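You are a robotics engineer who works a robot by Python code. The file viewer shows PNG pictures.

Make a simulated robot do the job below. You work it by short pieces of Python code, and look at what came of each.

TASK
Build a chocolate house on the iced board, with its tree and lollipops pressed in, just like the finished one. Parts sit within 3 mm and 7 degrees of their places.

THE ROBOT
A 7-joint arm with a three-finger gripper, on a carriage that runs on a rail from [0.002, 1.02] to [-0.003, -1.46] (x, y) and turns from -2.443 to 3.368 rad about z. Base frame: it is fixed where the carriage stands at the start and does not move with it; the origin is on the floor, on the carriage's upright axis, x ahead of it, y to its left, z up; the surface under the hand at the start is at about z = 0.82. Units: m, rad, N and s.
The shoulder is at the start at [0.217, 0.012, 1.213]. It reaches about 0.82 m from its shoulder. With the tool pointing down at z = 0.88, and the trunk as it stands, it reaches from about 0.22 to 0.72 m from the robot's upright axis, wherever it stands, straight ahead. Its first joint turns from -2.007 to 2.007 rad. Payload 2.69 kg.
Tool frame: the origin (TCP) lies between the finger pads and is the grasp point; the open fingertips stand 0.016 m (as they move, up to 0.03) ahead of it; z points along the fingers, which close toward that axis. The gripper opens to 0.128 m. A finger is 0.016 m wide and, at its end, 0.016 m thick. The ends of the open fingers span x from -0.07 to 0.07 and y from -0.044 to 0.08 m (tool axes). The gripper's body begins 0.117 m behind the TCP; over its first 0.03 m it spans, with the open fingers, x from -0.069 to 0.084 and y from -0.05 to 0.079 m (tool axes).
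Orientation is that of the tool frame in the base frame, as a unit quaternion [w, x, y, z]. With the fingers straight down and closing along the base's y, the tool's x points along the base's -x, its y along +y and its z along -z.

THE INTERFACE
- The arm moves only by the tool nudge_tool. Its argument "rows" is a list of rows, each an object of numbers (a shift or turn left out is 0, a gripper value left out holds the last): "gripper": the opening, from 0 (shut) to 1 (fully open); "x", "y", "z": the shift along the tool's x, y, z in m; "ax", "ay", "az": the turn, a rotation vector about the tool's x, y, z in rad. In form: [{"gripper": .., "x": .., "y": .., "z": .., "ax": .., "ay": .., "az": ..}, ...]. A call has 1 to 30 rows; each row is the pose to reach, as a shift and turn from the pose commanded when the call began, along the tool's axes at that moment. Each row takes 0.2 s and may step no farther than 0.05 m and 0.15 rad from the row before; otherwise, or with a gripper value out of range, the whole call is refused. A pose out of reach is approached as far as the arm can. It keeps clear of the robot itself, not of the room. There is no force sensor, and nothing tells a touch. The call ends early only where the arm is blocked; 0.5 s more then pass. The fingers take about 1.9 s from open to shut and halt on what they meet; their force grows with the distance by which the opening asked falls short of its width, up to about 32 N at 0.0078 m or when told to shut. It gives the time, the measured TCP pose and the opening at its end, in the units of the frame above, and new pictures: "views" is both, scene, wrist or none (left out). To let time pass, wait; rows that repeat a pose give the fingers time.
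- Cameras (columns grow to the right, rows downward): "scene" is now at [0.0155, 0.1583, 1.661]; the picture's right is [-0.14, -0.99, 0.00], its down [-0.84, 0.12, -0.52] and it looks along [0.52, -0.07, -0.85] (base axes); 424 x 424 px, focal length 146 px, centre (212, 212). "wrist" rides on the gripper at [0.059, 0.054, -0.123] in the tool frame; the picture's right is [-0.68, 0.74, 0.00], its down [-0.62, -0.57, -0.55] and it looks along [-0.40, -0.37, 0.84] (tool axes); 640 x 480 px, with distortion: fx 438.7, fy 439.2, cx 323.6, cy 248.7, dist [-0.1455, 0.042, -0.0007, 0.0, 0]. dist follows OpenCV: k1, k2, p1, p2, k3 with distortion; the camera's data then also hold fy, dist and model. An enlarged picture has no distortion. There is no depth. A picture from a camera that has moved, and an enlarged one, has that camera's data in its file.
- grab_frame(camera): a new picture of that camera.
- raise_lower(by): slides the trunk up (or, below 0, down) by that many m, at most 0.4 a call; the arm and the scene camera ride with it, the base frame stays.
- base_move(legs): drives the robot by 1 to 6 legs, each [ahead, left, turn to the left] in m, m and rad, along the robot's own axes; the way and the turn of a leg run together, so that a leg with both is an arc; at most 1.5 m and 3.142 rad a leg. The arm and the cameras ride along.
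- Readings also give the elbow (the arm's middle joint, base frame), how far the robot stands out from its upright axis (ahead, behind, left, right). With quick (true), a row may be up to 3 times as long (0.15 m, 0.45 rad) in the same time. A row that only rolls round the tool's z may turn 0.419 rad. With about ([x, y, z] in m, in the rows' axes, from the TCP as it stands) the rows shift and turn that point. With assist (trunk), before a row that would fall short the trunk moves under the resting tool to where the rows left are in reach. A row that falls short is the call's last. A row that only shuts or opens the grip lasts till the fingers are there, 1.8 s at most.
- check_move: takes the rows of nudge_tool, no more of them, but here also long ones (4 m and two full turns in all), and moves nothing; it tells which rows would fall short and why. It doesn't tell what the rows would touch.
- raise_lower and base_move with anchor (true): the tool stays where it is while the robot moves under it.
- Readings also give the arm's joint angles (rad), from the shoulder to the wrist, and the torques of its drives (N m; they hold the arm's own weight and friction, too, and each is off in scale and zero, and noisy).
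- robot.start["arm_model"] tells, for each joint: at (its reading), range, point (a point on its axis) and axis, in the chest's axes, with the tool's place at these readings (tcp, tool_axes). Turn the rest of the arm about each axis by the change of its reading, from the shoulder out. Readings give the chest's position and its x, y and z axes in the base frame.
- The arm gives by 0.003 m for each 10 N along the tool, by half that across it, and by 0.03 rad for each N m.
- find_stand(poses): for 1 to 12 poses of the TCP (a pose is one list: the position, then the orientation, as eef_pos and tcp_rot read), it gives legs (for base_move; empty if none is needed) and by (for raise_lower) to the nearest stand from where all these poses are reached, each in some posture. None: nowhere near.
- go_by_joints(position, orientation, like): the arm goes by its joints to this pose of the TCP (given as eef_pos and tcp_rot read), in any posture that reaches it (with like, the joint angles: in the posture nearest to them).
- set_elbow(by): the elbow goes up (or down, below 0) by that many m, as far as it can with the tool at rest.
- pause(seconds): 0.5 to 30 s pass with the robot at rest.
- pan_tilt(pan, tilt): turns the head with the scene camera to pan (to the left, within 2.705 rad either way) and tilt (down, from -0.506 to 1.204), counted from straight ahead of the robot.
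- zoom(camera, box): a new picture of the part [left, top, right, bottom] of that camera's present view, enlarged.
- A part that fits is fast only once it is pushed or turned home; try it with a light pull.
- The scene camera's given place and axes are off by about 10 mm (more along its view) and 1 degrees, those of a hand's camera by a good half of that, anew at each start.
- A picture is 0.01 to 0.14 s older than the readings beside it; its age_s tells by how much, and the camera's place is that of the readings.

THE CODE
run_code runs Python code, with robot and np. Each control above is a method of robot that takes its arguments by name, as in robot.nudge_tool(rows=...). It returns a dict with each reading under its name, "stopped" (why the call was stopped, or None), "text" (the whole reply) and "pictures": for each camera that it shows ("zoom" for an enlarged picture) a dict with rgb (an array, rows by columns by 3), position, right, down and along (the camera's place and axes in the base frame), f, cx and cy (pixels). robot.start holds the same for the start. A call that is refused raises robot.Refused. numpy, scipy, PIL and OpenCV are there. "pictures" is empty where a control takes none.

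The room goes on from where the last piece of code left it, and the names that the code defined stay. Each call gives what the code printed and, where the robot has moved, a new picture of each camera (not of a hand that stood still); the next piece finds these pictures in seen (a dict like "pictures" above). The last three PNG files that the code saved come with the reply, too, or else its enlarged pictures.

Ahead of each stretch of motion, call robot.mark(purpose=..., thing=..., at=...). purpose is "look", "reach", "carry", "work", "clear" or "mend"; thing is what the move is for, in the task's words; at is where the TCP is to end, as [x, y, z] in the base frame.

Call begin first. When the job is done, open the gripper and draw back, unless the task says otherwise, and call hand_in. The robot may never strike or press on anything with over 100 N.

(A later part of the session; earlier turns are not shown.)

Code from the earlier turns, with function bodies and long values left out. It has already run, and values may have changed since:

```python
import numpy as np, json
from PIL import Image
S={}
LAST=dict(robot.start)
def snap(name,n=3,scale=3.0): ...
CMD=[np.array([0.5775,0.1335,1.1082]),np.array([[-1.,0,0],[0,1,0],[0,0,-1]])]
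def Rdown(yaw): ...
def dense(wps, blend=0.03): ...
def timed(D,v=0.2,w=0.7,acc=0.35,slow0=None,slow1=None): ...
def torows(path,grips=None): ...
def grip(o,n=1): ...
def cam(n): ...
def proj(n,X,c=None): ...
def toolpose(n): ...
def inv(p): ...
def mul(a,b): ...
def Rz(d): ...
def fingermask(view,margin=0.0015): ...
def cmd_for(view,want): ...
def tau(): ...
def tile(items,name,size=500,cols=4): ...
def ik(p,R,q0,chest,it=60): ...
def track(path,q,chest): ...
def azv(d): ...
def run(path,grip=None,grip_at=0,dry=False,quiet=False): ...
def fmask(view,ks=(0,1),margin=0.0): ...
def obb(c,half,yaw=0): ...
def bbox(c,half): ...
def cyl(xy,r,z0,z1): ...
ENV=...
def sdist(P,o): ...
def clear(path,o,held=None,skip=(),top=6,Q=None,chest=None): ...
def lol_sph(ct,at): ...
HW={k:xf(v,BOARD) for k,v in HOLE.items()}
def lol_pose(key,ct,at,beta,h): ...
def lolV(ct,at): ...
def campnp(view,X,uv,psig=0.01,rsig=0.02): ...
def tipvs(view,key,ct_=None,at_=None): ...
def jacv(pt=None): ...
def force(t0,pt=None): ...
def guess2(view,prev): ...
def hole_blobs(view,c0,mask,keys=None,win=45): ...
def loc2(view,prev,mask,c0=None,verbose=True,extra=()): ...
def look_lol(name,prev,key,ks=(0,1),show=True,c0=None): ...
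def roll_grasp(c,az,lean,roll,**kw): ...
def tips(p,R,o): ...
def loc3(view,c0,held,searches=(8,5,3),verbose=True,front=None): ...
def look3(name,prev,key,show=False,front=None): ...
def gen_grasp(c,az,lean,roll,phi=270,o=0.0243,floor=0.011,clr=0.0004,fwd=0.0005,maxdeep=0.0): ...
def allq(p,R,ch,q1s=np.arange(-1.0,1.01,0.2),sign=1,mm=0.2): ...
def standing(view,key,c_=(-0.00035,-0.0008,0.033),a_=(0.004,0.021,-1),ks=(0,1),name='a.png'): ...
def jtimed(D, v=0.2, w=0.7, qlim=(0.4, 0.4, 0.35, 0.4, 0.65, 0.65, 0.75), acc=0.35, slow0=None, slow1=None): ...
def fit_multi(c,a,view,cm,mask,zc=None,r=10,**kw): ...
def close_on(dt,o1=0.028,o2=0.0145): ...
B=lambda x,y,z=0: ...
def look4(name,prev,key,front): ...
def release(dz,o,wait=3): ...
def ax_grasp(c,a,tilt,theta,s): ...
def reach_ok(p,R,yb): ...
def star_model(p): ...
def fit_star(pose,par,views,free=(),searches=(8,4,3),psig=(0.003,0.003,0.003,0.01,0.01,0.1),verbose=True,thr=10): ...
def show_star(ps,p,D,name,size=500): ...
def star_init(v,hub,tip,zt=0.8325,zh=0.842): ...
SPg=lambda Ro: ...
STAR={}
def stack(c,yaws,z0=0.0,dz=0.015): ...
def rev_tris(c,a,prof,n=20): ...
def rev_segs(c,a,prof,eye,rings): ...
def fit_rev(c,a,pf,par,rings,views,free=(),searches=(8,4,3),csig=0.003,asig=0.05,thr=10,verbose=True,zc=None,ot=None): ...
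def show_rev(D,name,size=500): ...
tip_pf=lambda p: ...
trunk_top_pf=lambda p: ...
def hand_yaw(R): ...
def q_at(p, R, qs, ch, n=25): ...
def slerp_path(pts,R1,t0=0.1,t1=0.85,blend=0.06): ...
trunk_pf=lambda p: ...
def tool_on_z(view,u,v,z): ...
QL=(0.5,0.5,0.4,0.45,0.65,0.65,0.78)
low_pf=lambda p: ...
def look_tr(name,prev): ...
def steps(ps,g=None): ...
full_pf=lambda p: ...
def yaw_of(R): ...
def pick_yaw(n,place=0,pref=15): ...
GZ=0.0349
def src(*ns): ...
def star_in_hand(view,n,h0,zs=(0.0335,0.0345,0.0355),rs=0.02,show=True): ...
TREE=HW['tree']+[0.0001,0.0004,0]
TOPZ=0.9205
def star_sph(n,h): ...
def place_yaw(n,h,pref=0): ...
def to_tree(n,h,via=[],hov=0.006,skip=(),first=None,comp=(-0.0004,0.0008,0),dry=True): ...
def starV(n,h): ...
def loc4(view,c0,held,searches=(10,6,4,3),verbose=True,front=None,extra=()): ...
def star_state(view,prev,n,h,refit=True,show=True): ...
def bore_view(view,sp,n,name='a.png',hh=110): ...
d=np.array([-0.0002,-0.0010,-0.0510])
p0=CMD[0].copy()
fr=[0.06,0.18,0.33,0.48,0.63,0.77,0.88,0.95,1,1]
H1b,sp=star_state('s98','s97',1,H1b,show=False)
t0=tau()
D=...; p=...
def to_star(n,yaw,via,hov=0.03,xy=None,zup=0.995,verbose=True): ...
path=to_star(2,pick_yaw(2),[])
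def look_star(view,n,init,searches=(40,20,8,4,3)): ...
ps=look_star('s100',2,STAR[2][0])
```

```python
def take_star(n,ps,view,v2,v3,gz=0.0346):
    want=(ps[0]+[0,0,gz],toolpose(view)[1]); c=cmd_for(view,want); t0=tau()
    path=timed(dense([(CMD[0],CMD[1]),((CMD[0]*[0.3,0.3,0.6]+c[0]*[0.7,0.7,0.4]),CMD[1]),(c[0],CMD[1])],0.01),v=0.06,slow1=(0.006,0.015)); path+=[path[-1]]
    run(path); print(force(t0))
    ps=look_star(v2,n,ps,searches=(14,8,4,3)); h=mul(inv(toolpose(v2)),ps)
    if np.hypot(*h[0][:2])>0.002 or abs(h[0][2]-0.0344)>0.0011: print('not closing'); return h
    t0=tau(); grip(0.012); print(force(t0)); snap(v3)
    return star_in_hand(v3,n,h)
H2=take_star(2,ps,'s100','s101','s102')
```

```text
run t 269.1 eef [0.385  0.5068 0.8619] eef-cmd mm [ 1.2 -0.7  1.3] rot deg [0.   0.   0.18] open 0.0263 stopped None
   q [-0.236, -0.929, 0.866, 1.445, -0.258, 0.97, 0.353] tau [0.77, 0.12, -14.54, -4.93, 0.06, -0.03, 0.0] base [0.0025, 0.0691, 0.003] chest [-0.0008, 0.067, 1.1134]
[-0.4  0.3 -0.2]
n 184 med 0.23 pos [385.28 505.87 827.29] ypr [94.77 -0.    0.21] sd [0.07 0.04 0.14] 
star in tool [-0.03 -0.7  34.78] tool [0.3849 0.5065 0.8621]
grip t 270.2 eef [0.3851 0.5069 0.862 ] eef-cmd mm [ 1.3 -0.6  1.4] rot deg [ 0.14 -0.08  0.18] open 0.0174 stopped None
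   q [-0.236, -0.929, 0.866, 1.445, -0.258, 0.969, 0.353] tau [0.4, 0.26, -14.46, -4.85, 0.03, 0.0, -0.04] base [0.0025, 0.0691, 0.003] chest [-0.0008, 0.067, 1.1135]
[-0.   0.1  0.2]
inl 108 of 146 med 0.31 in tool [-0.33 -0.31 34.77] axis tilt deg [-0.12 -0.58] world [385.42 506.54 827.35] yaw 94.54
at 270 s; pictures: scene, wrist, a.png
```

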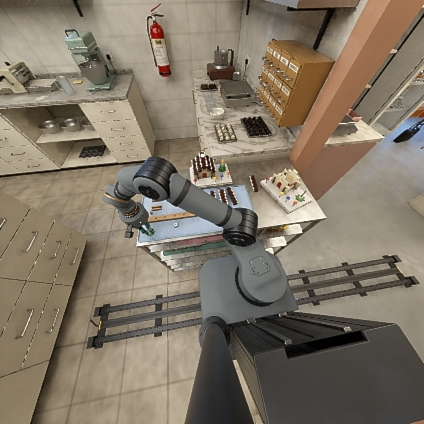

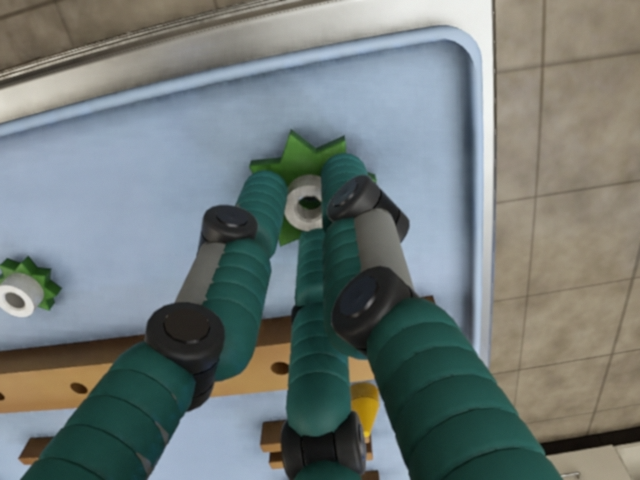

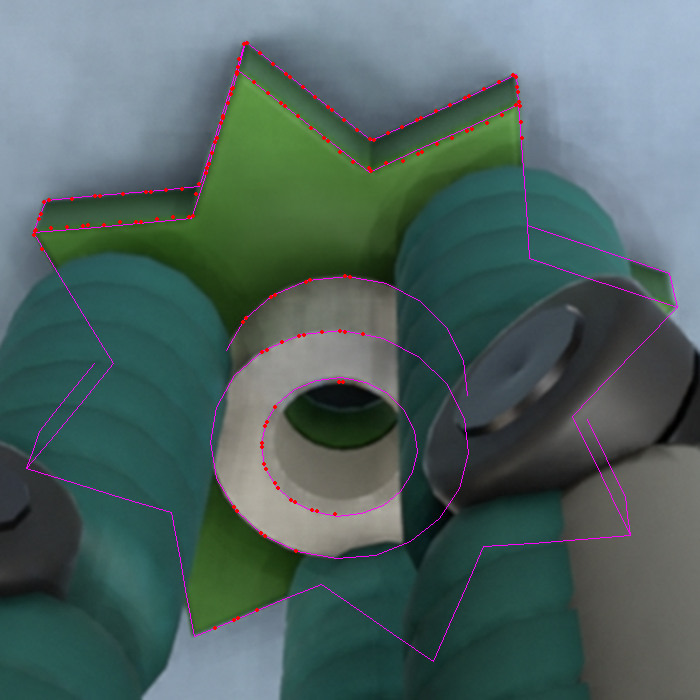

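```python
def to_tree(n,h,via=[],hov=0.005,skip=(),first=None,comp=(-0.0009,0.0020,0)):
    CH=np.array(LAST['chest position']); q0=np.array(LAST['joint angles']); p0=CMD[0].copy(); yw=place_yaw(n,h); print('hand yaw',round(yw,2))
    R=Rdown(yw); ph=np.r_[TREE[:2],TOPZ+hov+h[0][2]]+np.array(comp)
    up_=[(*np.r_[p0[:2]+(np.array(first) if first is not None else 0),0.955],0.055)]
    D=slerp_path(up_+via+[(*np.r_[ph[:2],0.995],0.03),ph],R,t0=0.12,t1=0.85)
    for k in(1,1.07,1.14,1.21,1.3):
        path=jtimed(D,v=0.24,w=0.72,qlim=np.array(QL)*k,acc=0.42*k,slow0=(0.012,0.06),slow1=(0.010,0.045)); path+=[path[-1]]
        if len(path)<=30: break
    run(path,dry=True); qe,e,Q=track(path,q0,CH); clear(path,LAST['opening'],held=star_sph(n,h),Q=Q,chest=CH,top=8,skip=(f'st{n}',f'st{n}h')+tuple(skip))
    return path
path=to_tree(2,H2)
robot.mark(purpose='carry',thing='second tree star',at=[float(TREE[0]),float(TREE[1]),0.896])
run(path)
H2,sp=star_state('s103','s95',2,H2)
```

```text
hand yaw 0.33
30 rows; every row is in reach | my ik err 0.0 end q [ 1.1  -0.37  0.72  1.28 -0.38  1.34 -1.12] min|q6| 0.9 margin 0.31 max step [0.1  0.07 0.09 0.1  0.03 0.11 0.11]
  clear: held-tray 6 (row 0, z32), held-table 10 (row 0, z32), hand-tray 12 (row 0, z21), hand-trunk 14 (row 28, z21), held-trunk 15 (row 28, z32), hand-table 17 (row 0, z21), held-rack 34 (row 0, z32), hand-rack 35 (row 0, z21)
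run t 276.4 eef [ 0.46   -0.3717  0.9588] eef-cmd mm [ 1.3 -2.2 -1.5] rot deg [ 0.11 -0.11  0.12] open 0.0174 stopped None
   q [1.082, -0.332, 0.728, 1.276, -0.375, 1.346, -1.136] tau [0.48, 0.0, -14.2, -5.81, 0.04, 0.14, -0.02] base [0.0025, 0.0691, 0.003] chest [-0.0007, 0.0668, 1.114]
inl 103 of 145 med 0.36 in tool [-0.45 -0.21 34.67] axis tilt deg [0.11 0.03] world [ 460.08 -371.84  924.38] yaw 61.35
loc4 n 180 med 0.08 inl 0.99 -cmd [ 0.82 -2.65 -0.04] -readings [-0.07 -0.44  1.19] deg [ 0.1  -0.09  0.16] sd [0.09 0.28 0.09]
star - tree xy [ 0.43 -0.79] above icing 78.77 vs top 5.07 yaw err -1.6 axis [-0.19 -0.08]
at 276 s; pictures: scene, wrist, a.png
```

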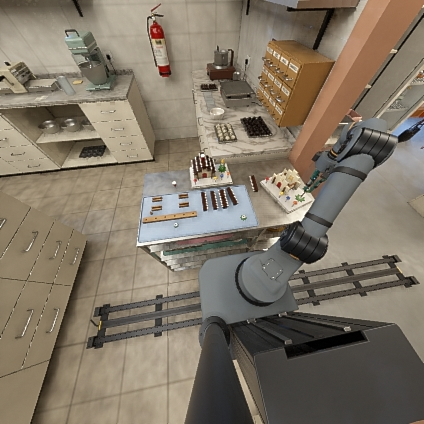

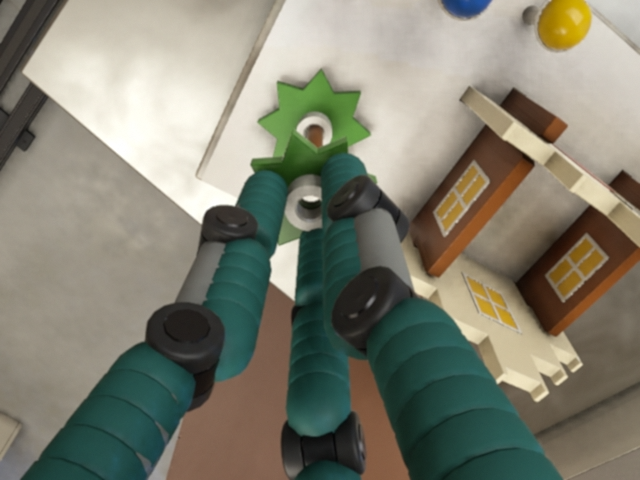

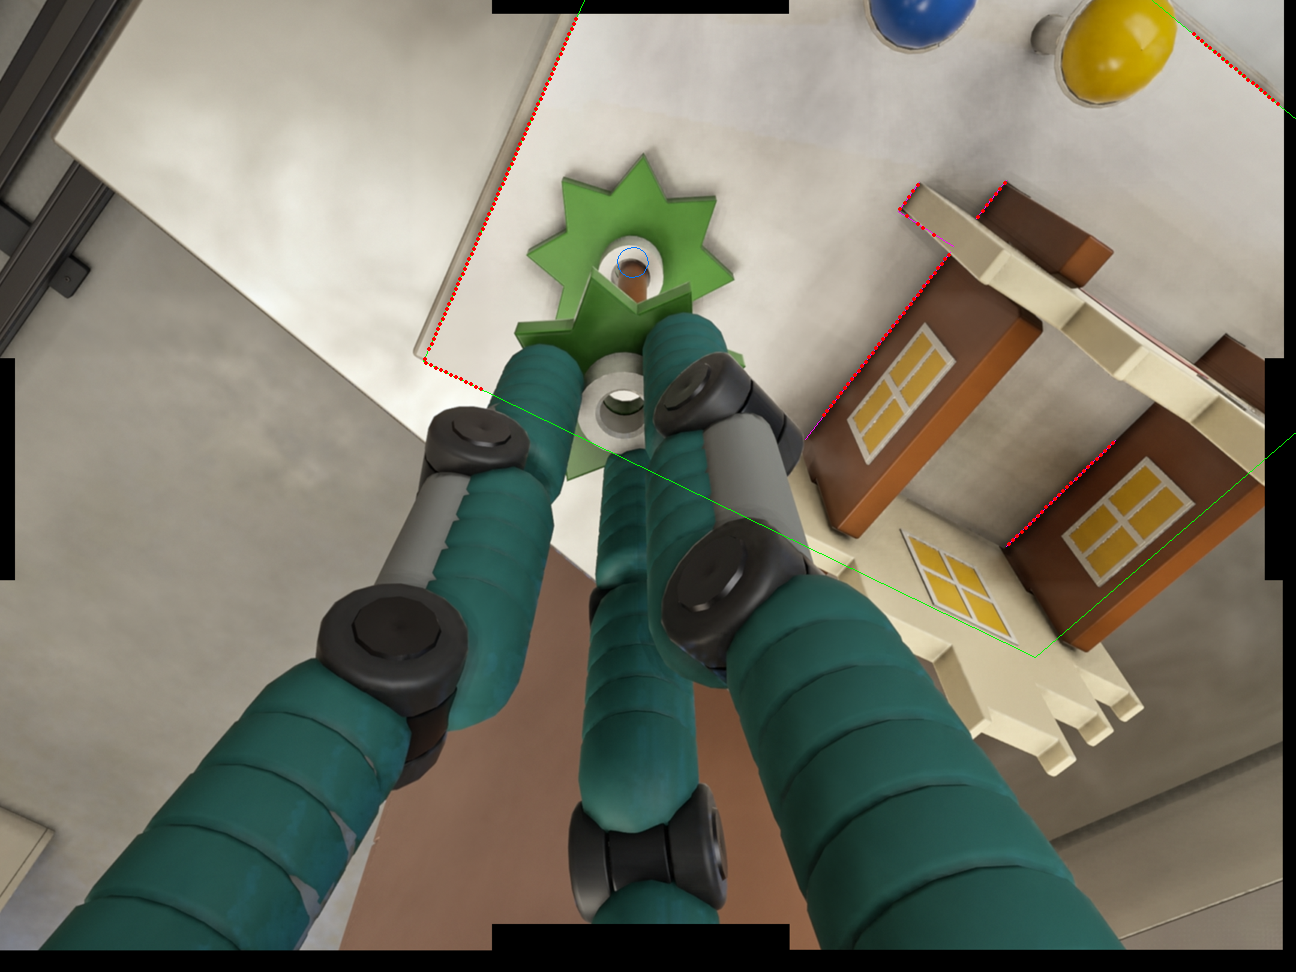

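```python
d=np.array([0.0,0.0003,-0.026]); p0=CMD[0].copy(); t0=tau()
steps([p0+d*[min(1,0.5+2*f),min(1,0.5+2*f),f] for f in (0.12,0.26,0.4,0.56,0.75,0.92,1,1)]); print(force(t0))
H2,sp=star_state('s104','s103',2,H2,show=False); bore_view('s104',sp,2,hh=230)
```

```text
steps t 278.0 eef [ 0.4591 -0.37    0.9334] eef-cmd mm [ 0.4 -0.8 -0.9] rot deg [ 0.11 -0.11  0.01] open 0.0174 stopped None
   q [1.089, -0.344, 0.759, 1.326, -0.34, 1.244, -1.098] tau [0.79, 0.16, -14.46, -5.12, 0.08, -0.02, -0.03] base [0.0025, 0.0691, 0.003] chest [-0.0008, 0.0669, 1.114]
[ 0.7 -0.2 -0.3]
inl 97 of 146 med 0.42 in tool [-0.46 -0.11 34.56] axis tilt deg [ 0.19 -0.14] world [ 460.07 -370.23  899.21] yaw 61.37
loc4 n 173 med 0.09 inl 0.98 -cmd [ 0.57 -1.9   0.37] -readings [-0.28 -0.91  0.87] deg [ 0.09 -0.11  0.09] sd [0.07 0.18 0.09]
star - tree xy [0.2  0.35] above icing 53.28 vs top -20.42 yaw err -1.55 axis [-0.3  -0.23]
at 278 s; pictures: scene, wrist, a.png
```

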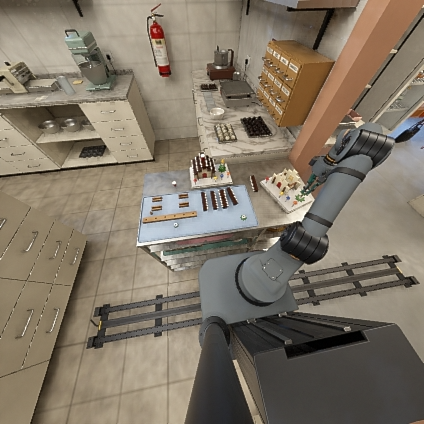

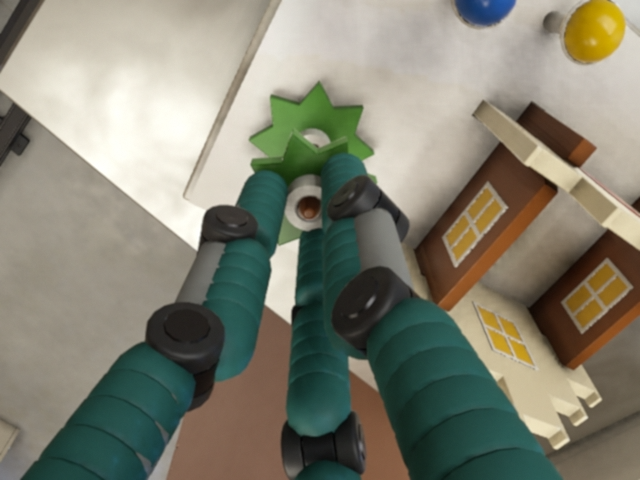

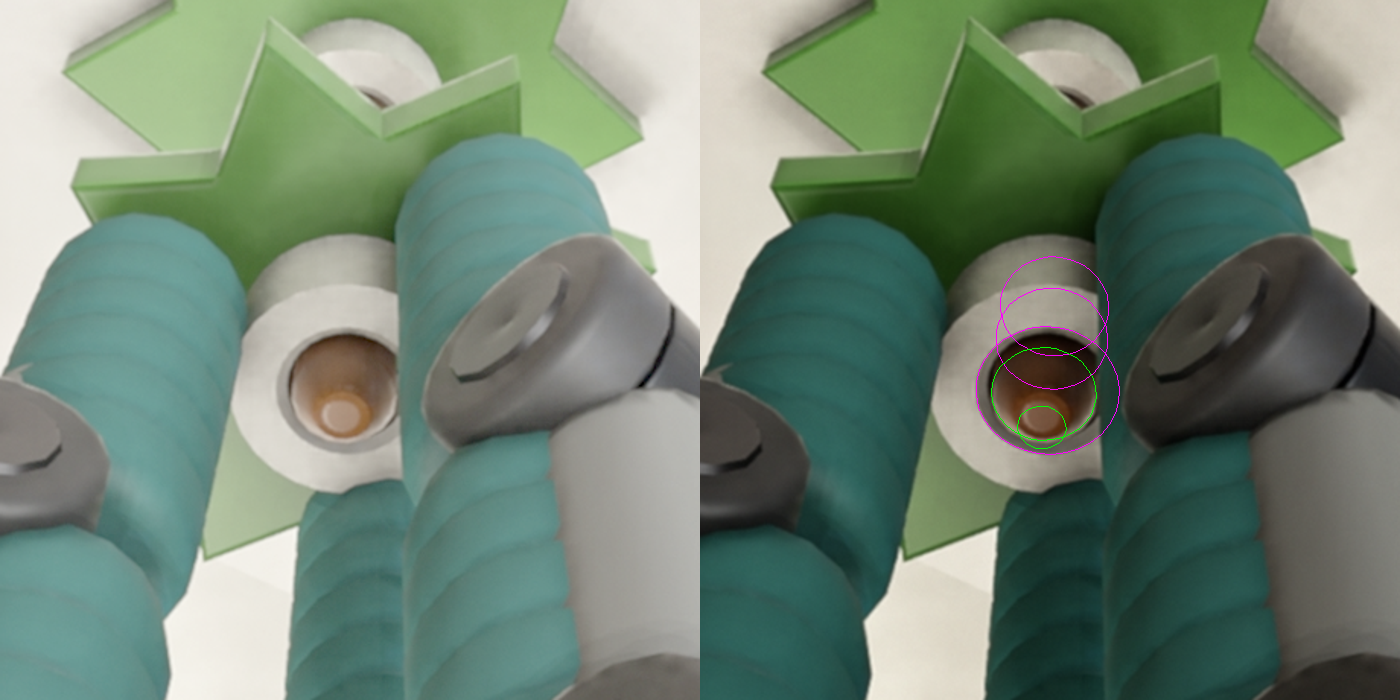

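```python
def lower_star(n,sp,dxy,dyaw,extra=0.0005):
    d=np.r_[dxy,0.8468+0.015*(n-1)+extra-sp[0][2]]; p0=CMD[0].copy(); R0=CMD[1].copy(); t0=tau()
    path=timed(dense([(p0,R0),(p0+d*[0.8,0.8,0.25],Rz(dyaw*0.5)@R0),(p0+d,Rz(dyaw)@R0)],0.005),v=0.04,slow1=(0.003,0.012)); path+=[path[-1]]
    run(path); print(force(t0))
lower_star(2,sp,(0.0002,-0.0005),1.5)
H2,sp=star_state('s105','s104',2,H2,show=False); Image.fromarray(S['s105']['rgb']).resize((1440,1080)).save('a.png')
```

```text
run t 279.7 eef [ 0.4601 -0.3705  0.8964] eef-cmd mm [ 1.2 -0.8 -0.1] rot deg [ 0.23  0.   -0.12] open 0.0174 stopped None
   q [1.096, -0.351, 0.824, 1.367, -0.3, 1.119, -1.08] tau [0.49, 0.39, -14.2, -5.03, 0.02, -0.05, -0.02] base [0.0025, 0.0691, 0.003] chest [-0.0009, 0.067, 1.114]
[0.1 0.2 0.6]
inl 125 of 135 med 0.21 in tool [-0.08  0.07 34.07] axis tilt deg [-0.76 -0.28] world [ 459.82 -370.73  863.4 ] yaw 62.53
loc4 n 193 med 0.09 inl 0.99 -cmd [ 0.19 -2.12  0.76] -readings [-0.67 -0.88 -0.22] deg [ 0.15 -0.03  0.01] sd [0.04 0.12 0.07]
star - tree xy [-0.41 -0.15] above icing 16.38 vs top -57.32 yaw err -0.38 axis [ 0.74 -0.4 ]
at 280 s; pictures: scene, wrist, a.png
```

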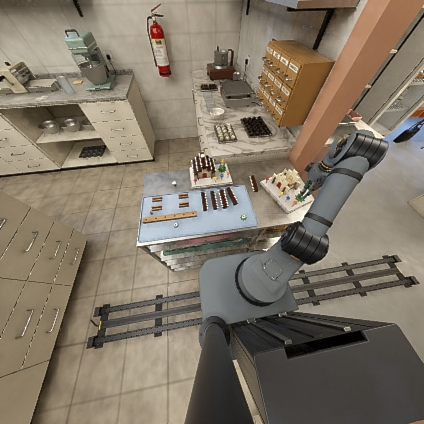

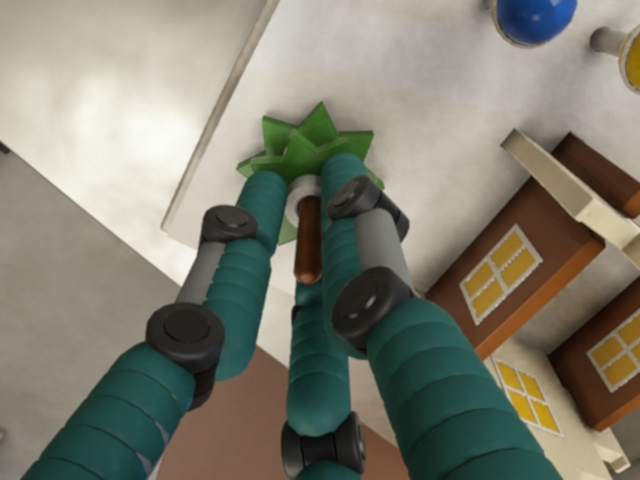

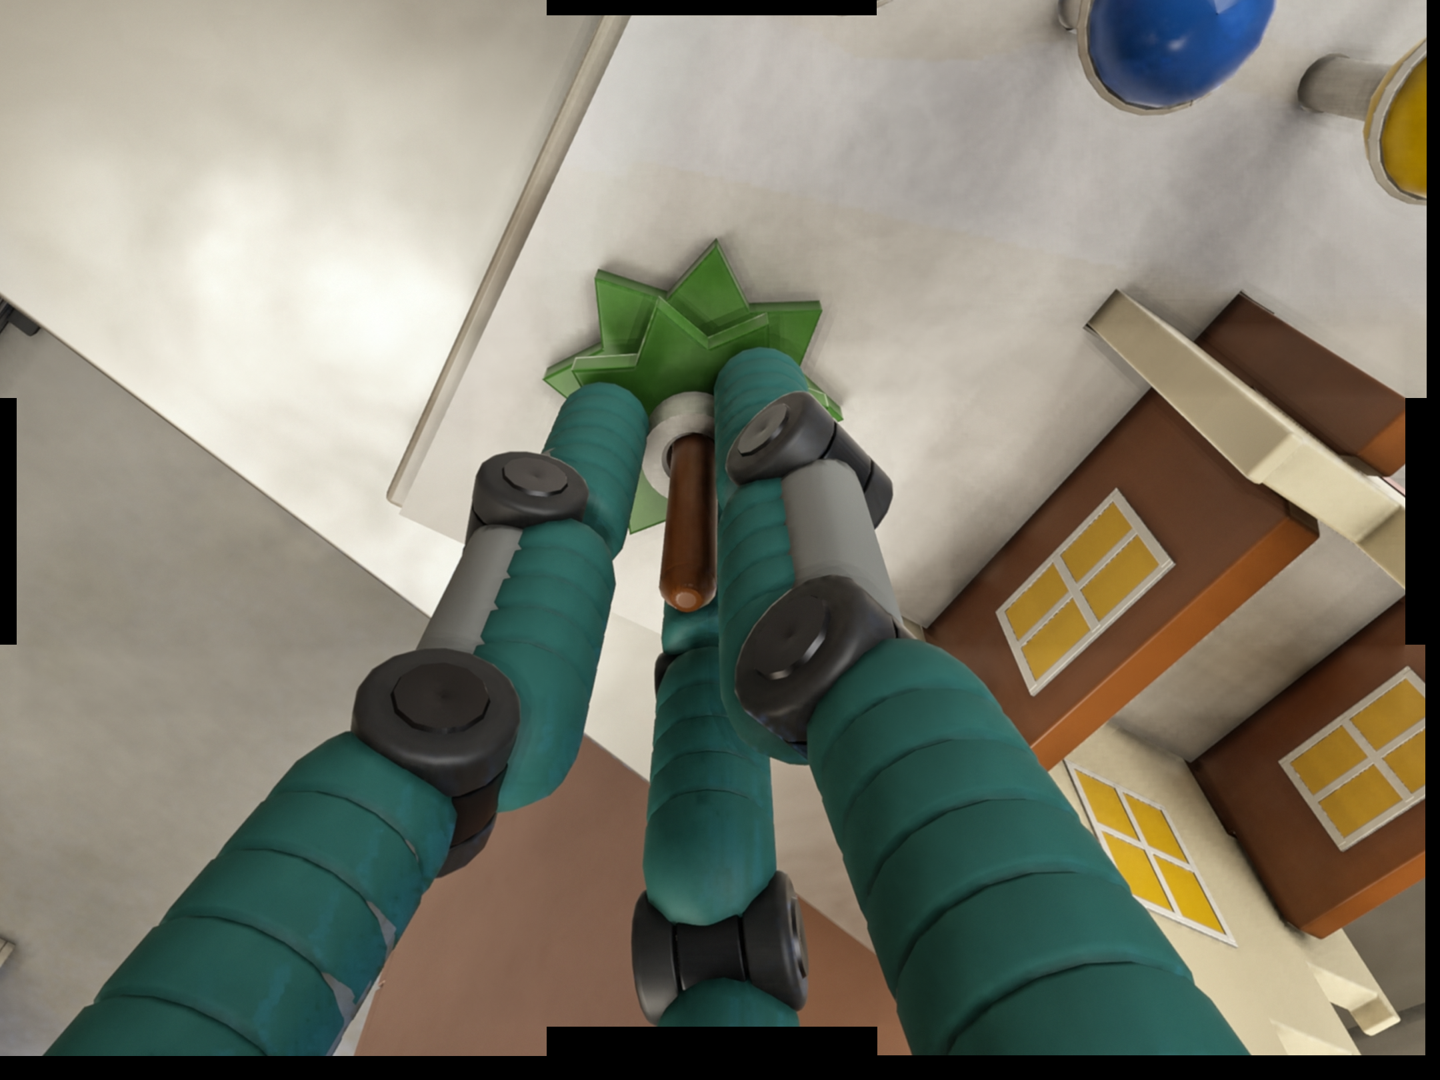

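```python
robot.mark(purpose='clear',thing='second tree star',at=[float(TREE[0]),float(TREE[1]),0.96])
grip(0.026)
for k in('st2','st2h'): ENV.pop(k,None)
ENV['t2']=cyl(TREE,0.025,0.8618,0.8678); ENV['t2h']=cyl(TREE,0.009,0.8618,0.8768)
snap('s106'); E=loc4('s106',guess2('s106','s105'),starV(2,H2))
ps,p,D=fit_star(sp,STAR[2][1],{'s106':(cam('s106'),fingermask('s106'))},searches=(10,5,3),psig=(0.001,0.001,0.002,0.01,0.01,0.05)); show_star(ps,p,D,'a.png',700)
print(np.round((ps[0]-HW['tree'])*1e3,2), yaw_of(ps[1])%45)
path=to_star(3,pick_yaw(3),[])
CH=np.array(LAST['chest position']); qe,e,Q=track(path,np.array(LAST['joint angles']),CH)
pg=np.r_[STAR[3][0][0][:2],0.8275+0.034]; full=path+[(pg,path[-1][1])]
print(robot.check_move(rows=torows(full[::-1][::2][::-1]))['text']); print(ik(pg,path[-1][1],qe,CH))
print([ (j['range']) for j in robot.start['arm_model']['joints']] if 'joints' in robot.start['arm_model'] else robot.start['arm_model'])
```

```text
grip t 280.3 eef [ 0.4602 -0.3705  0.8964] eef-cmd mm [ 1.3 -0.8 -0.1] rot deg [ 0.23  0.   -0.12] open 0.0265 stopped None
   q [1.096, -0.351, 0.824, 1.367, -0.298, 1.119, -1.08] tau [0.5, 0.25, -14.55, -5.08, 0.01, 0.03, -0.02] base [0.0025, 0.0691, 0.003] chest [-0.0008, 0.067, 1.114]
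loc4 n 171 med 0.07 inl 0.99 -cmd [ 0.24 -2.14  0.73] -readings [-0.68 -0.91 -0.25] deg [ 0.15 -0.03  0.01] sd [0.04 0.11 0.08]
n 170 med 0.21 pos [ 459.38 -371.67  863.22] ypr [61.81  0.06  0.71] sd [0.05 0.07 0.17] 
[-0.1   0.26 16.45] 16.81211990470041
20 rows; every row is in reach | my ik err 0.0 end q [ 0.8  -0.97  0.29  2.5  -0.1   0.41 -0.53] min|q6| 0.41 margin 0.07 max step [0.07 0.07 0.07 0.09 0.04 0.13 0.13]
  clear: hand-t2h 5 (row 0, z22), hand-trunk 8 (row 0, z22), hand-t2 8 (row 0, z22), hand-t1h 16 (row 0, z22), hand-t1 23 (row 0, z22), hand-st3h 23 (row 19, z22)
every row is in reach
(array([ 0.8111, -0.978 ,  0.4164,  2.5198, -0.0598,  0.2372, -0.4802]), np.float64(3.0273725381557703e-06))
{'at': [-0.07575, -0.24853, 0.46618, 1.627, -0.34051, 1.23255, -0.01623], 'range': [[-1.95477, 1.95477], [-2.35619, 2.35619], [-0.31416, 2.70526], [0.03491, 2.56563], [-2.86234, 2.86234], [-2.86234, 2.86234], [-3.00197, 3.00197]], 'point': [[0.06, 0.0, -0.1], [0.2166, 0.0119, -0.02], [0.2166, 0.0119, 0.0], [0.3687, 0.063, 0.2408], [0.4465, 0.0892, 0.234], [0.5767, 0.1329, 0.1549], [0.5767, 0.1329, 0.0849]], 'axis': [[0.0, 0.0, -1.0], [0.0, 0.0, -1.0], [-0.3186, 0.9479, 0.0], [-0.3186, 0.9479, 0.0], [0.8214, 0.2761, -0.499], [0.014, 0.8658, -0.5002], [-0.0001, 0.0, -1.0]], 'slides': [False, False, False, False, False, False, False], 'tcp': [0.5767, 0.1329, -0.1251], 'tool_axes': [[-1.0, 0.0, 0.0001], [0.0, 1.0, 0.0], [-0.0001, 0.0, -1.0]]}
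at 280 s; pictures: scene, wrist, a.png
```

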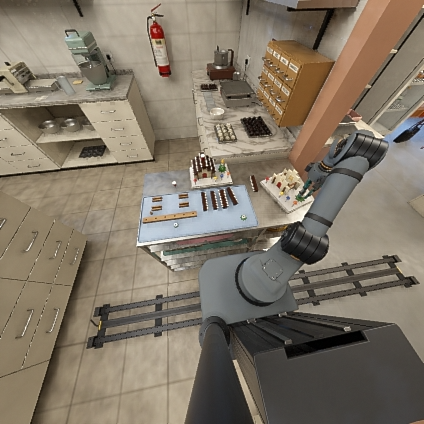

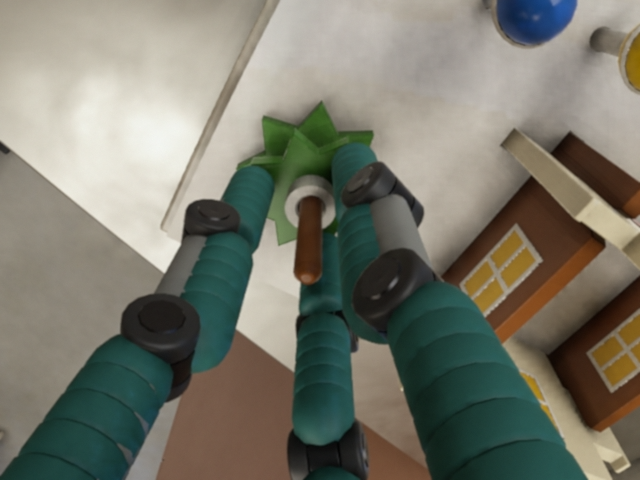

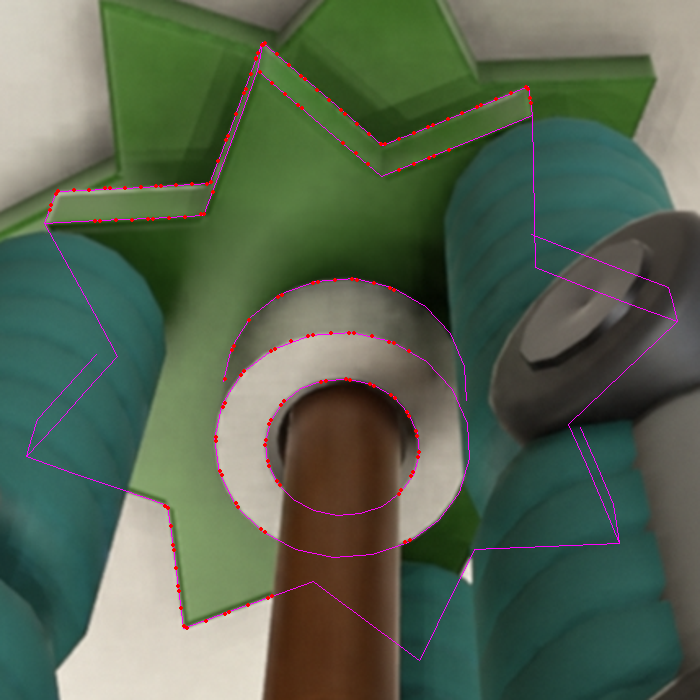

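```python
robot.mark(purpose='reach',thing='third tree star',at=[0.3943,-0.0087,0.862])
run(path)
ps=look_star('s107',3,STAR[3][0])
```

```text
run t 284.9 eef [ 0.3943 -0.0084  0.893 ] eef-cmd mm [-0.   0.2  0.6] rot deg [ 0.11  0.03 -0.08] open 0.0265 stopped None
   q [1.012, -1.227, 0.349, 2.379, -0.115, 0.48, -0.492] tau [0.99, 0.59, -8.65, -2.9, 0.08, -0.03, -0.13] base [0.0025, 0.0691, 0.003] chest [-0.0006, 0.0672, 1.1141]
n 198 med 0.19 pos [394.1   -8.39 827.03] ypr [-105.76    0.04   -0.24] sd [0.08 0.04 0.21] 
star in tool [ 0.1  -0.14 65.91] tool [ 0.3942 -0.0084  0.8929]
at 285 s; pictures: scene, wrist, a.png
```

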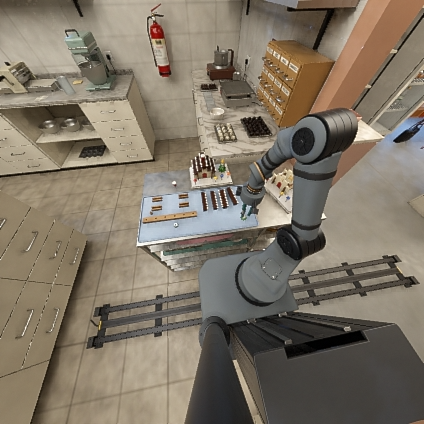

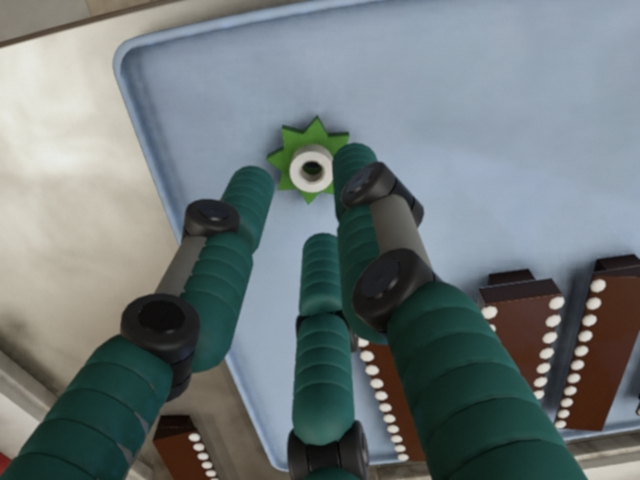

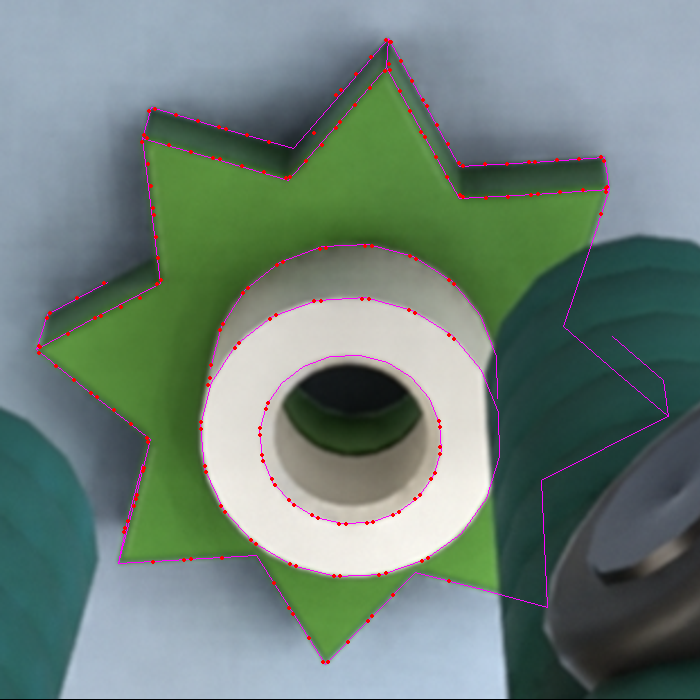

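```python
H3=take_star(3,ps,'s107','s108','s109',gz=0.0349)
```

```text
run t 286.1 eef [ 0.3949 -0.0103  0.8613] eef-cmd mm [ 0.6 -1.6 -0.1] rot deg [ 0.25 -0.04 -0.08] open 0.0265 stopped None
   q [1.025, -1.237, 0.464, 2.391, -0.073, 0.332, -0.464] tau [0.81, 0.02, -9.17, -2.25, 0.0, -0.03, -0.01] base [0.0025, 0.0691, 0.003] chest [-0.0007, 0.0669, 1.1141]
[ 1.3 -1.1 -2.5]
n 161 med 0.43 pos [394.61  -8.7  827.23] ypr [-105.73    0.02   -0.16] sd [0.11 0.05 0.2 ] 
star in tool [ 0.05  1.39 34.3 ] tool [ 0.3954 -0.0099  0.8615]
grip t 287.2 eef [ 0.3949 -0.0103  0.8614] eef-cmd mm [ 0.6 -1.6  0. ] rot deg [ 0.25 -0.04 -0.08] open 0.0173 stopped None
   q [1.025, -1.237, 0.464, 2.391, -0.073, 0.332, -0.463] tau [0.34, 0.13, -8.75, -2.63, 0.03, 0.01, -0.06] base [0.0025, 0.0691, 0.003] chest [-0.0008, 0.067, 1.1141]
[-0.6 -0.3  1.9]
inl 63 of 85 med 0.47 in tool [ 0.18  0.22 34.14] axis tilt deg [-0.13  0.45] world [395.18  -9.71 827.45] yaw -105.04
at 287 s; pictures: scene, wrist, a.png
```

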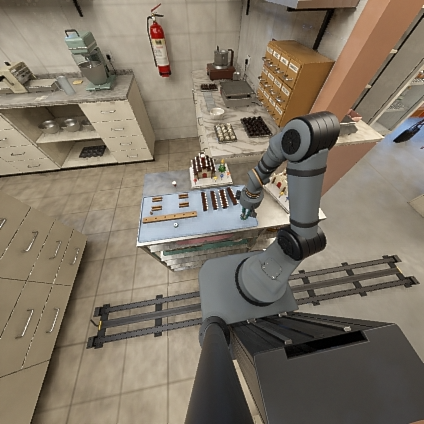

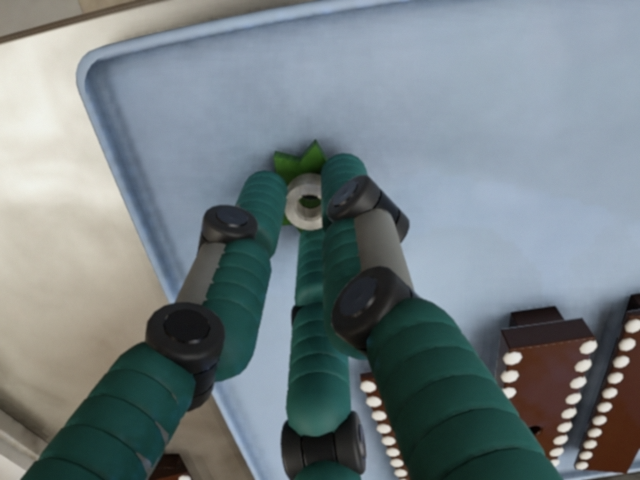

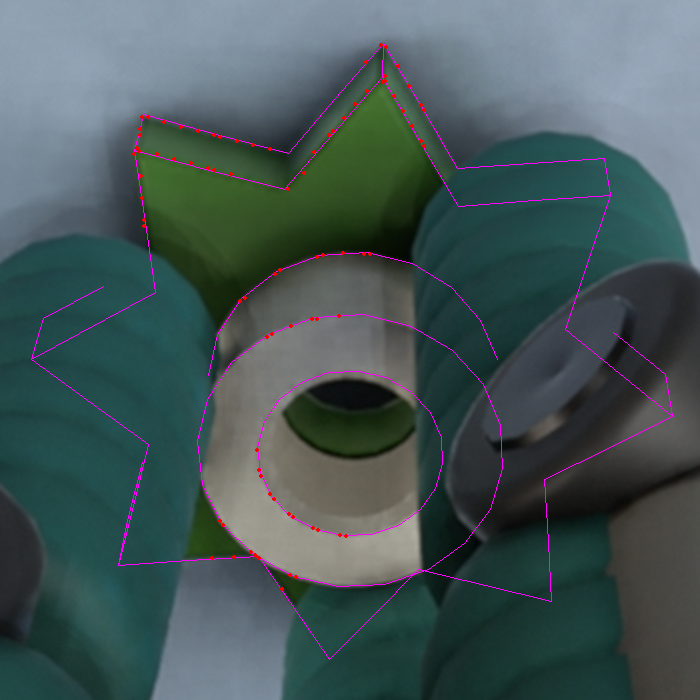

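```python
path=to_tree(3,H3,comp=(-0.0007,0.0022,0))
print(np.round(np.array([p for p,R in path])*1e3).astype(int).tolist())
robot.mark(purpose='carry',thing='third tree star',at=[float(TREE[0]),float(TREE[1]),0.911])
run(path)
H3,sp=star_state('s110','s103',3,H3)
```

```text
hand yaw -0.91
21 rows; every row is in reach | my ik err 0.0 end q [ 1.15 -0.44  0.74  1.26 -0.38  1.35 -1.08] min|q6| 0.36 margin 0.17 max step [0.06 0.09 0.08 0.09 0.03 0.12 0.09]
  clear: held-tray 7 (row 0, z31), held-trunk 10 (row 19, z31), held-table 11 (row 0, z31), hand-tray 12 (row 0, z21), hand-trunk 13 (row 19, z21), hand-table 17 (row 0, z21), hand-rim-y 44 (row 0, z21), held-rim-y 46 (row 0, z31)
[[394, -9, 869], [394, -9, 883], [394, -9, 905], [395, -12, 928], [398, -29, 950], [405, -69, 962], [413, -113, 967], [419, -150, 971], [425, -182, 974], [430, -211, 977], [435, -237, 980], [439, -261, 983], [443, -283, 985], [447, -303, 988], [450, -322, 990], [453, -339, 992], [456, -356, 992], [459, -369, 978], [459, -369, 966], [459, -369, 960], [459, -369, 960]]
run t 291.6 eef [ 0.4612 -0.371   0.9596] eef-cmd mm [ 2.3 -1.7 -0. ] rot deg [ 0.    0.11 -0.  ] open 0.0173 stopped None
   q [1.115, -0.382, 0.737, 1.26, -0.382, 1.354, -1.098] tau [0.9, -0.23, -14.21, -5.28, 0.05, -0.06, 0.01] base [0.0025, 0.0691, 0.003] chest [-0.0008, 0.0669, 1.1141]
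inl 89 of 105 med 0.42 in tool [ 0.38  0.44 33.75] axis tilt deg [-0.33  0.32] world [ 459.4  -370.28  926.3 ] yaw -139.28
loc4 n 186 med 0.08 inl 0.99 -cmd [ 1.37 -2.31  0.31] -readings [ 0.4  -0.93 -0.09] deg [-0.06  0.08 -0.05] sd [0.09 0.26 0.09]
star - tree xy [0.25 0.3 ] above icing 79.41 vs top 5.71 yaw err 0.24 axis [0.41 0.37]
at 292 s; pictures: scene, wrist, a.png
```

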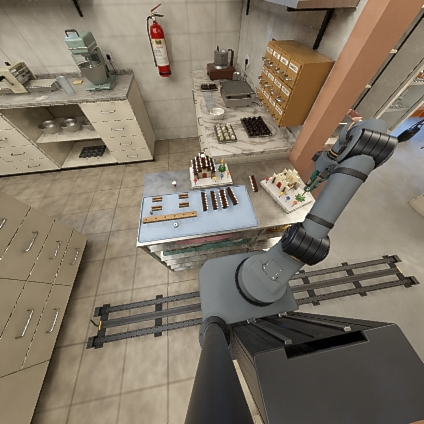

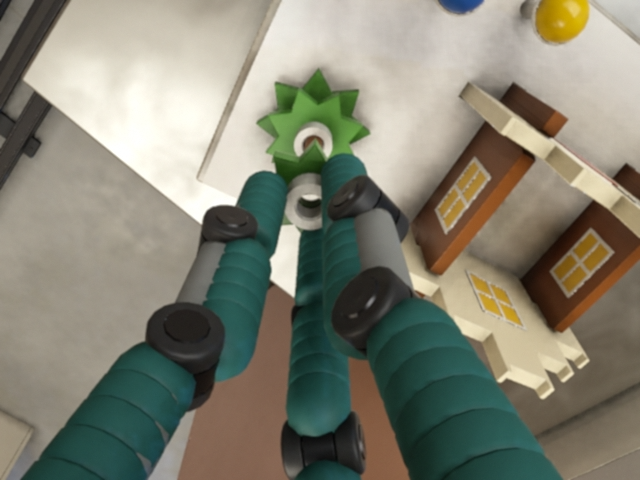

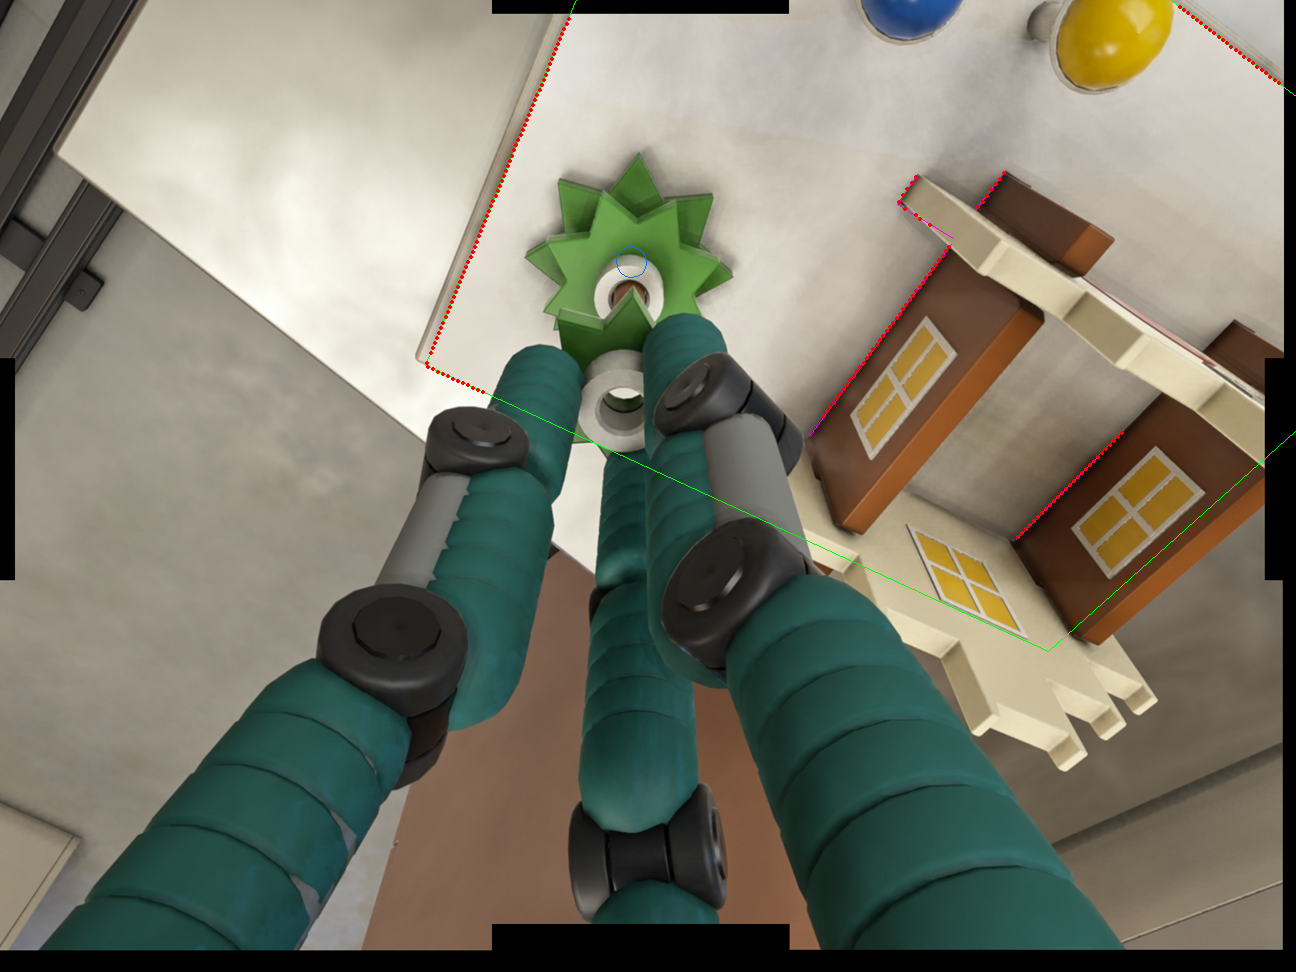

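```python
def thread_star(n,sp,dxy,dyaw=0,extra=0.001):
    d=np.r_[dxy,0.8468+0.015*(n-1)+extra-sp[0][2]]; p0=CMD[0].copy(); R0=CMD[1].copy(); t0=tau()
    path=timed(dense([(p0,R0),(p0+np.r_[np.array(dxy)*0.7,-0.008],R0),(p0+d,Rz(dyaw)@R0)],0.003),v=0.035,slow0=(0.012,0.018),slow1=(0.003,0.012)); path+=[path[-1]]
    run(path); print(force(t0))
thread_star(3,sp,(0.0,-0.0008),0,0.0009)
H3,sp=star_state('s111','s110',3,H3,show=False); bore_view('s111',sp,3,hh=260)
```

```text
run t 294.0 eef [ 0.4582 -0.3698  0.9114] eef-cmd mm [-0.7  0.3  0.3] rot deg [ 0.    0.11 -0.  ] open 0.0173 stopped None
   q [1.176, -0.459, 0.813, 1.314, -0.326, 1.19, -1.025] tau [0.87, 0.11, -14.12, -4.98, 0.05, -0.04, 0.0] base [0.0025, 0.0691, 0.003] chest [-0.0008, 0.067, 1.1134]
[ 0.6 -0.   0.1]
inl 89 of 96 med 0.33 in tool [ 0.57  0.64 33.31] axis tilt deg [-0.66 -0.03] world [ 458.67 -369.49  878.06] yaw -139.37
loc4 n 180 med 0.09 inl 0.98 -cmd [ 0.59 -1.6   0.84] -readings [ 0.2  -1.56  0.6 ] deg [-0.09  0.06 -0.01] sd [0.05 0.13 0.09]
star - tree xy [-0.7  0.4] above icing 31.86 vs top -41.84 yaw err 0.2 axis [0.71 0.05]
at 294 s; pictures: scene, wrist, a.png
```

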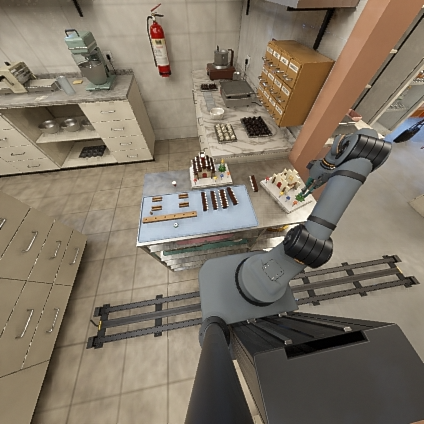

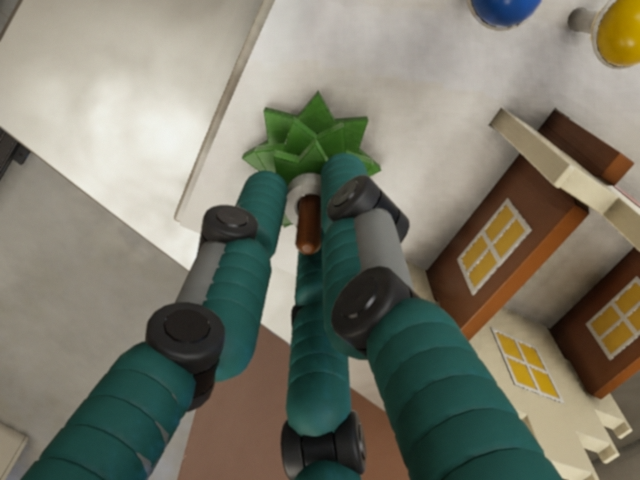

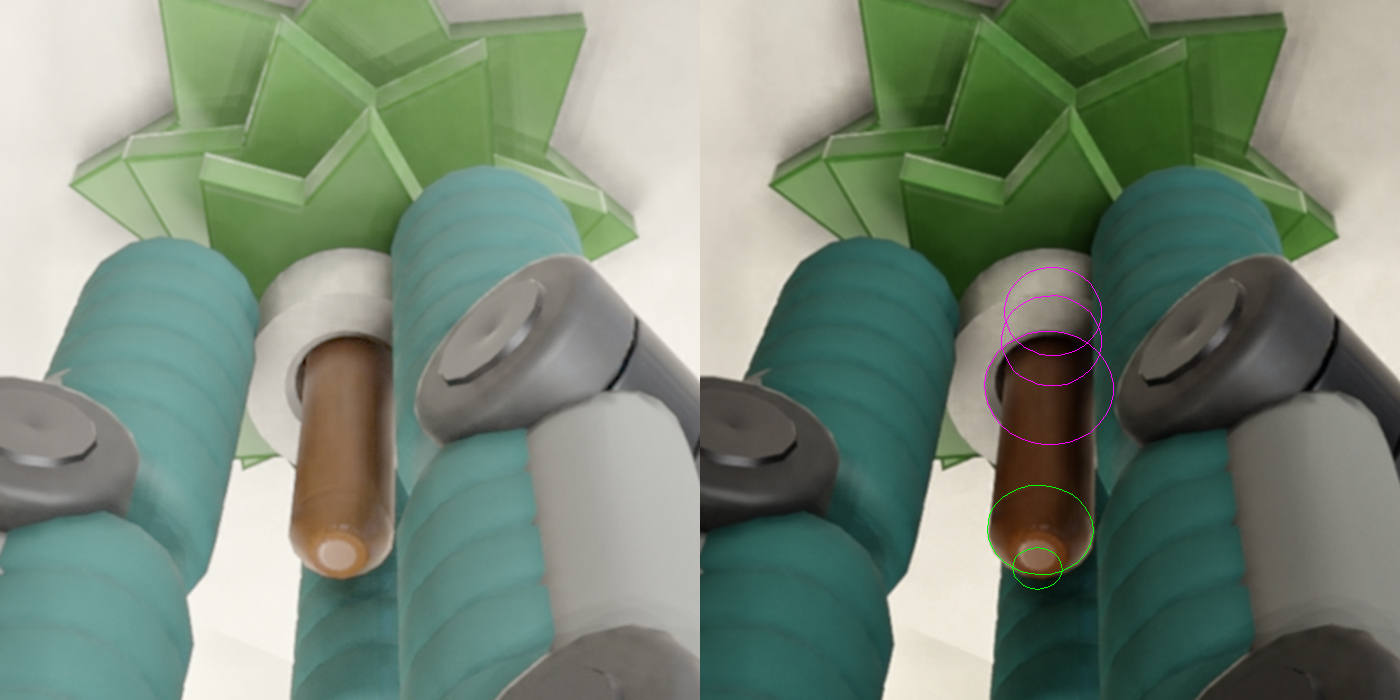

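```python
robot.mark(purpose='clear',thing='third tree star',at=[float(TREE[0]),float(TREE[1]),0.96])
grip(0.026)
for k in('st3','st3h'): ENV.pop(k,None)
ENV['t3']=cyl(TREE,0.020,0.8768,0.8828); ENV['t3h']=cyl(TREE,0.009,0.8768,0.8918)
snap('s112'); E=loc4('s112',guess2('s112','s111'),starV(3,H3))
ps,p,D=fit_star(sp,STAR[3][1],{'s112':(cam('s112'),fingermask('s112'))},searches=(10,5,3),psig=(0.001,0.001,0.002,0.01,0.01,0.05))
print(np.round((ps[0]-HW['tree'])*1e3,2), yaw_of(ps[1])%45)
items=[]
for v in['s91','s97','s99','s104','s106','s112']:
    uv=proj(v,np.array([np.r_[TREE[:2],0.919]]))[0]; items.append((v,int(uv[0]),int(uv[1]),60))
print(items); tile(items,'a.png',size=480,cols=3)
```

```text
grip t 294.5 eef [ 0.4581 -0.3698  0.9114] eef-cmd mm [-0.8  0.3  0.3] rot deg [ 0.    0.11 -0.  ] open 0.0263 stopped None
   q [1.176, -0.459, 0.813, 1.316, -0.326, 1.19, -1.025] tau [0.45, 0.31, -14.44, -5.33, -0.01, 0.03, -0.04] base [0.0025, 0.0691, 0.003] chest [-0.0008, 0.067, 1.1134]
loc4 n 166 med 0.08 inl 0.98 -cmd [ 0.5  -1.59  0.77] -readings [ 0.21 -1.6   0.54] deg [-0.08  0.06 -0.01] sd [0.06 0.14 0.11]
n 144 med 0.33 pos [ 458.85 -371.03  878.25] ypr [-139.55   -0.21   -0.61] sd [0.07 0.11 0.24] 
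[-0.63  0.9  31.48] 40.451091854606545
[('s91', 1034, 791, 60), ('s97', 1032, 715, 60), ('s99', 1025, 1028, 60), ('s104', 1035, 707, 60), ('s106', 1029, 902, 60), ('s112', 1031, 812, 60)]
at 295 s; pictures: scene, wrist, a.png
```

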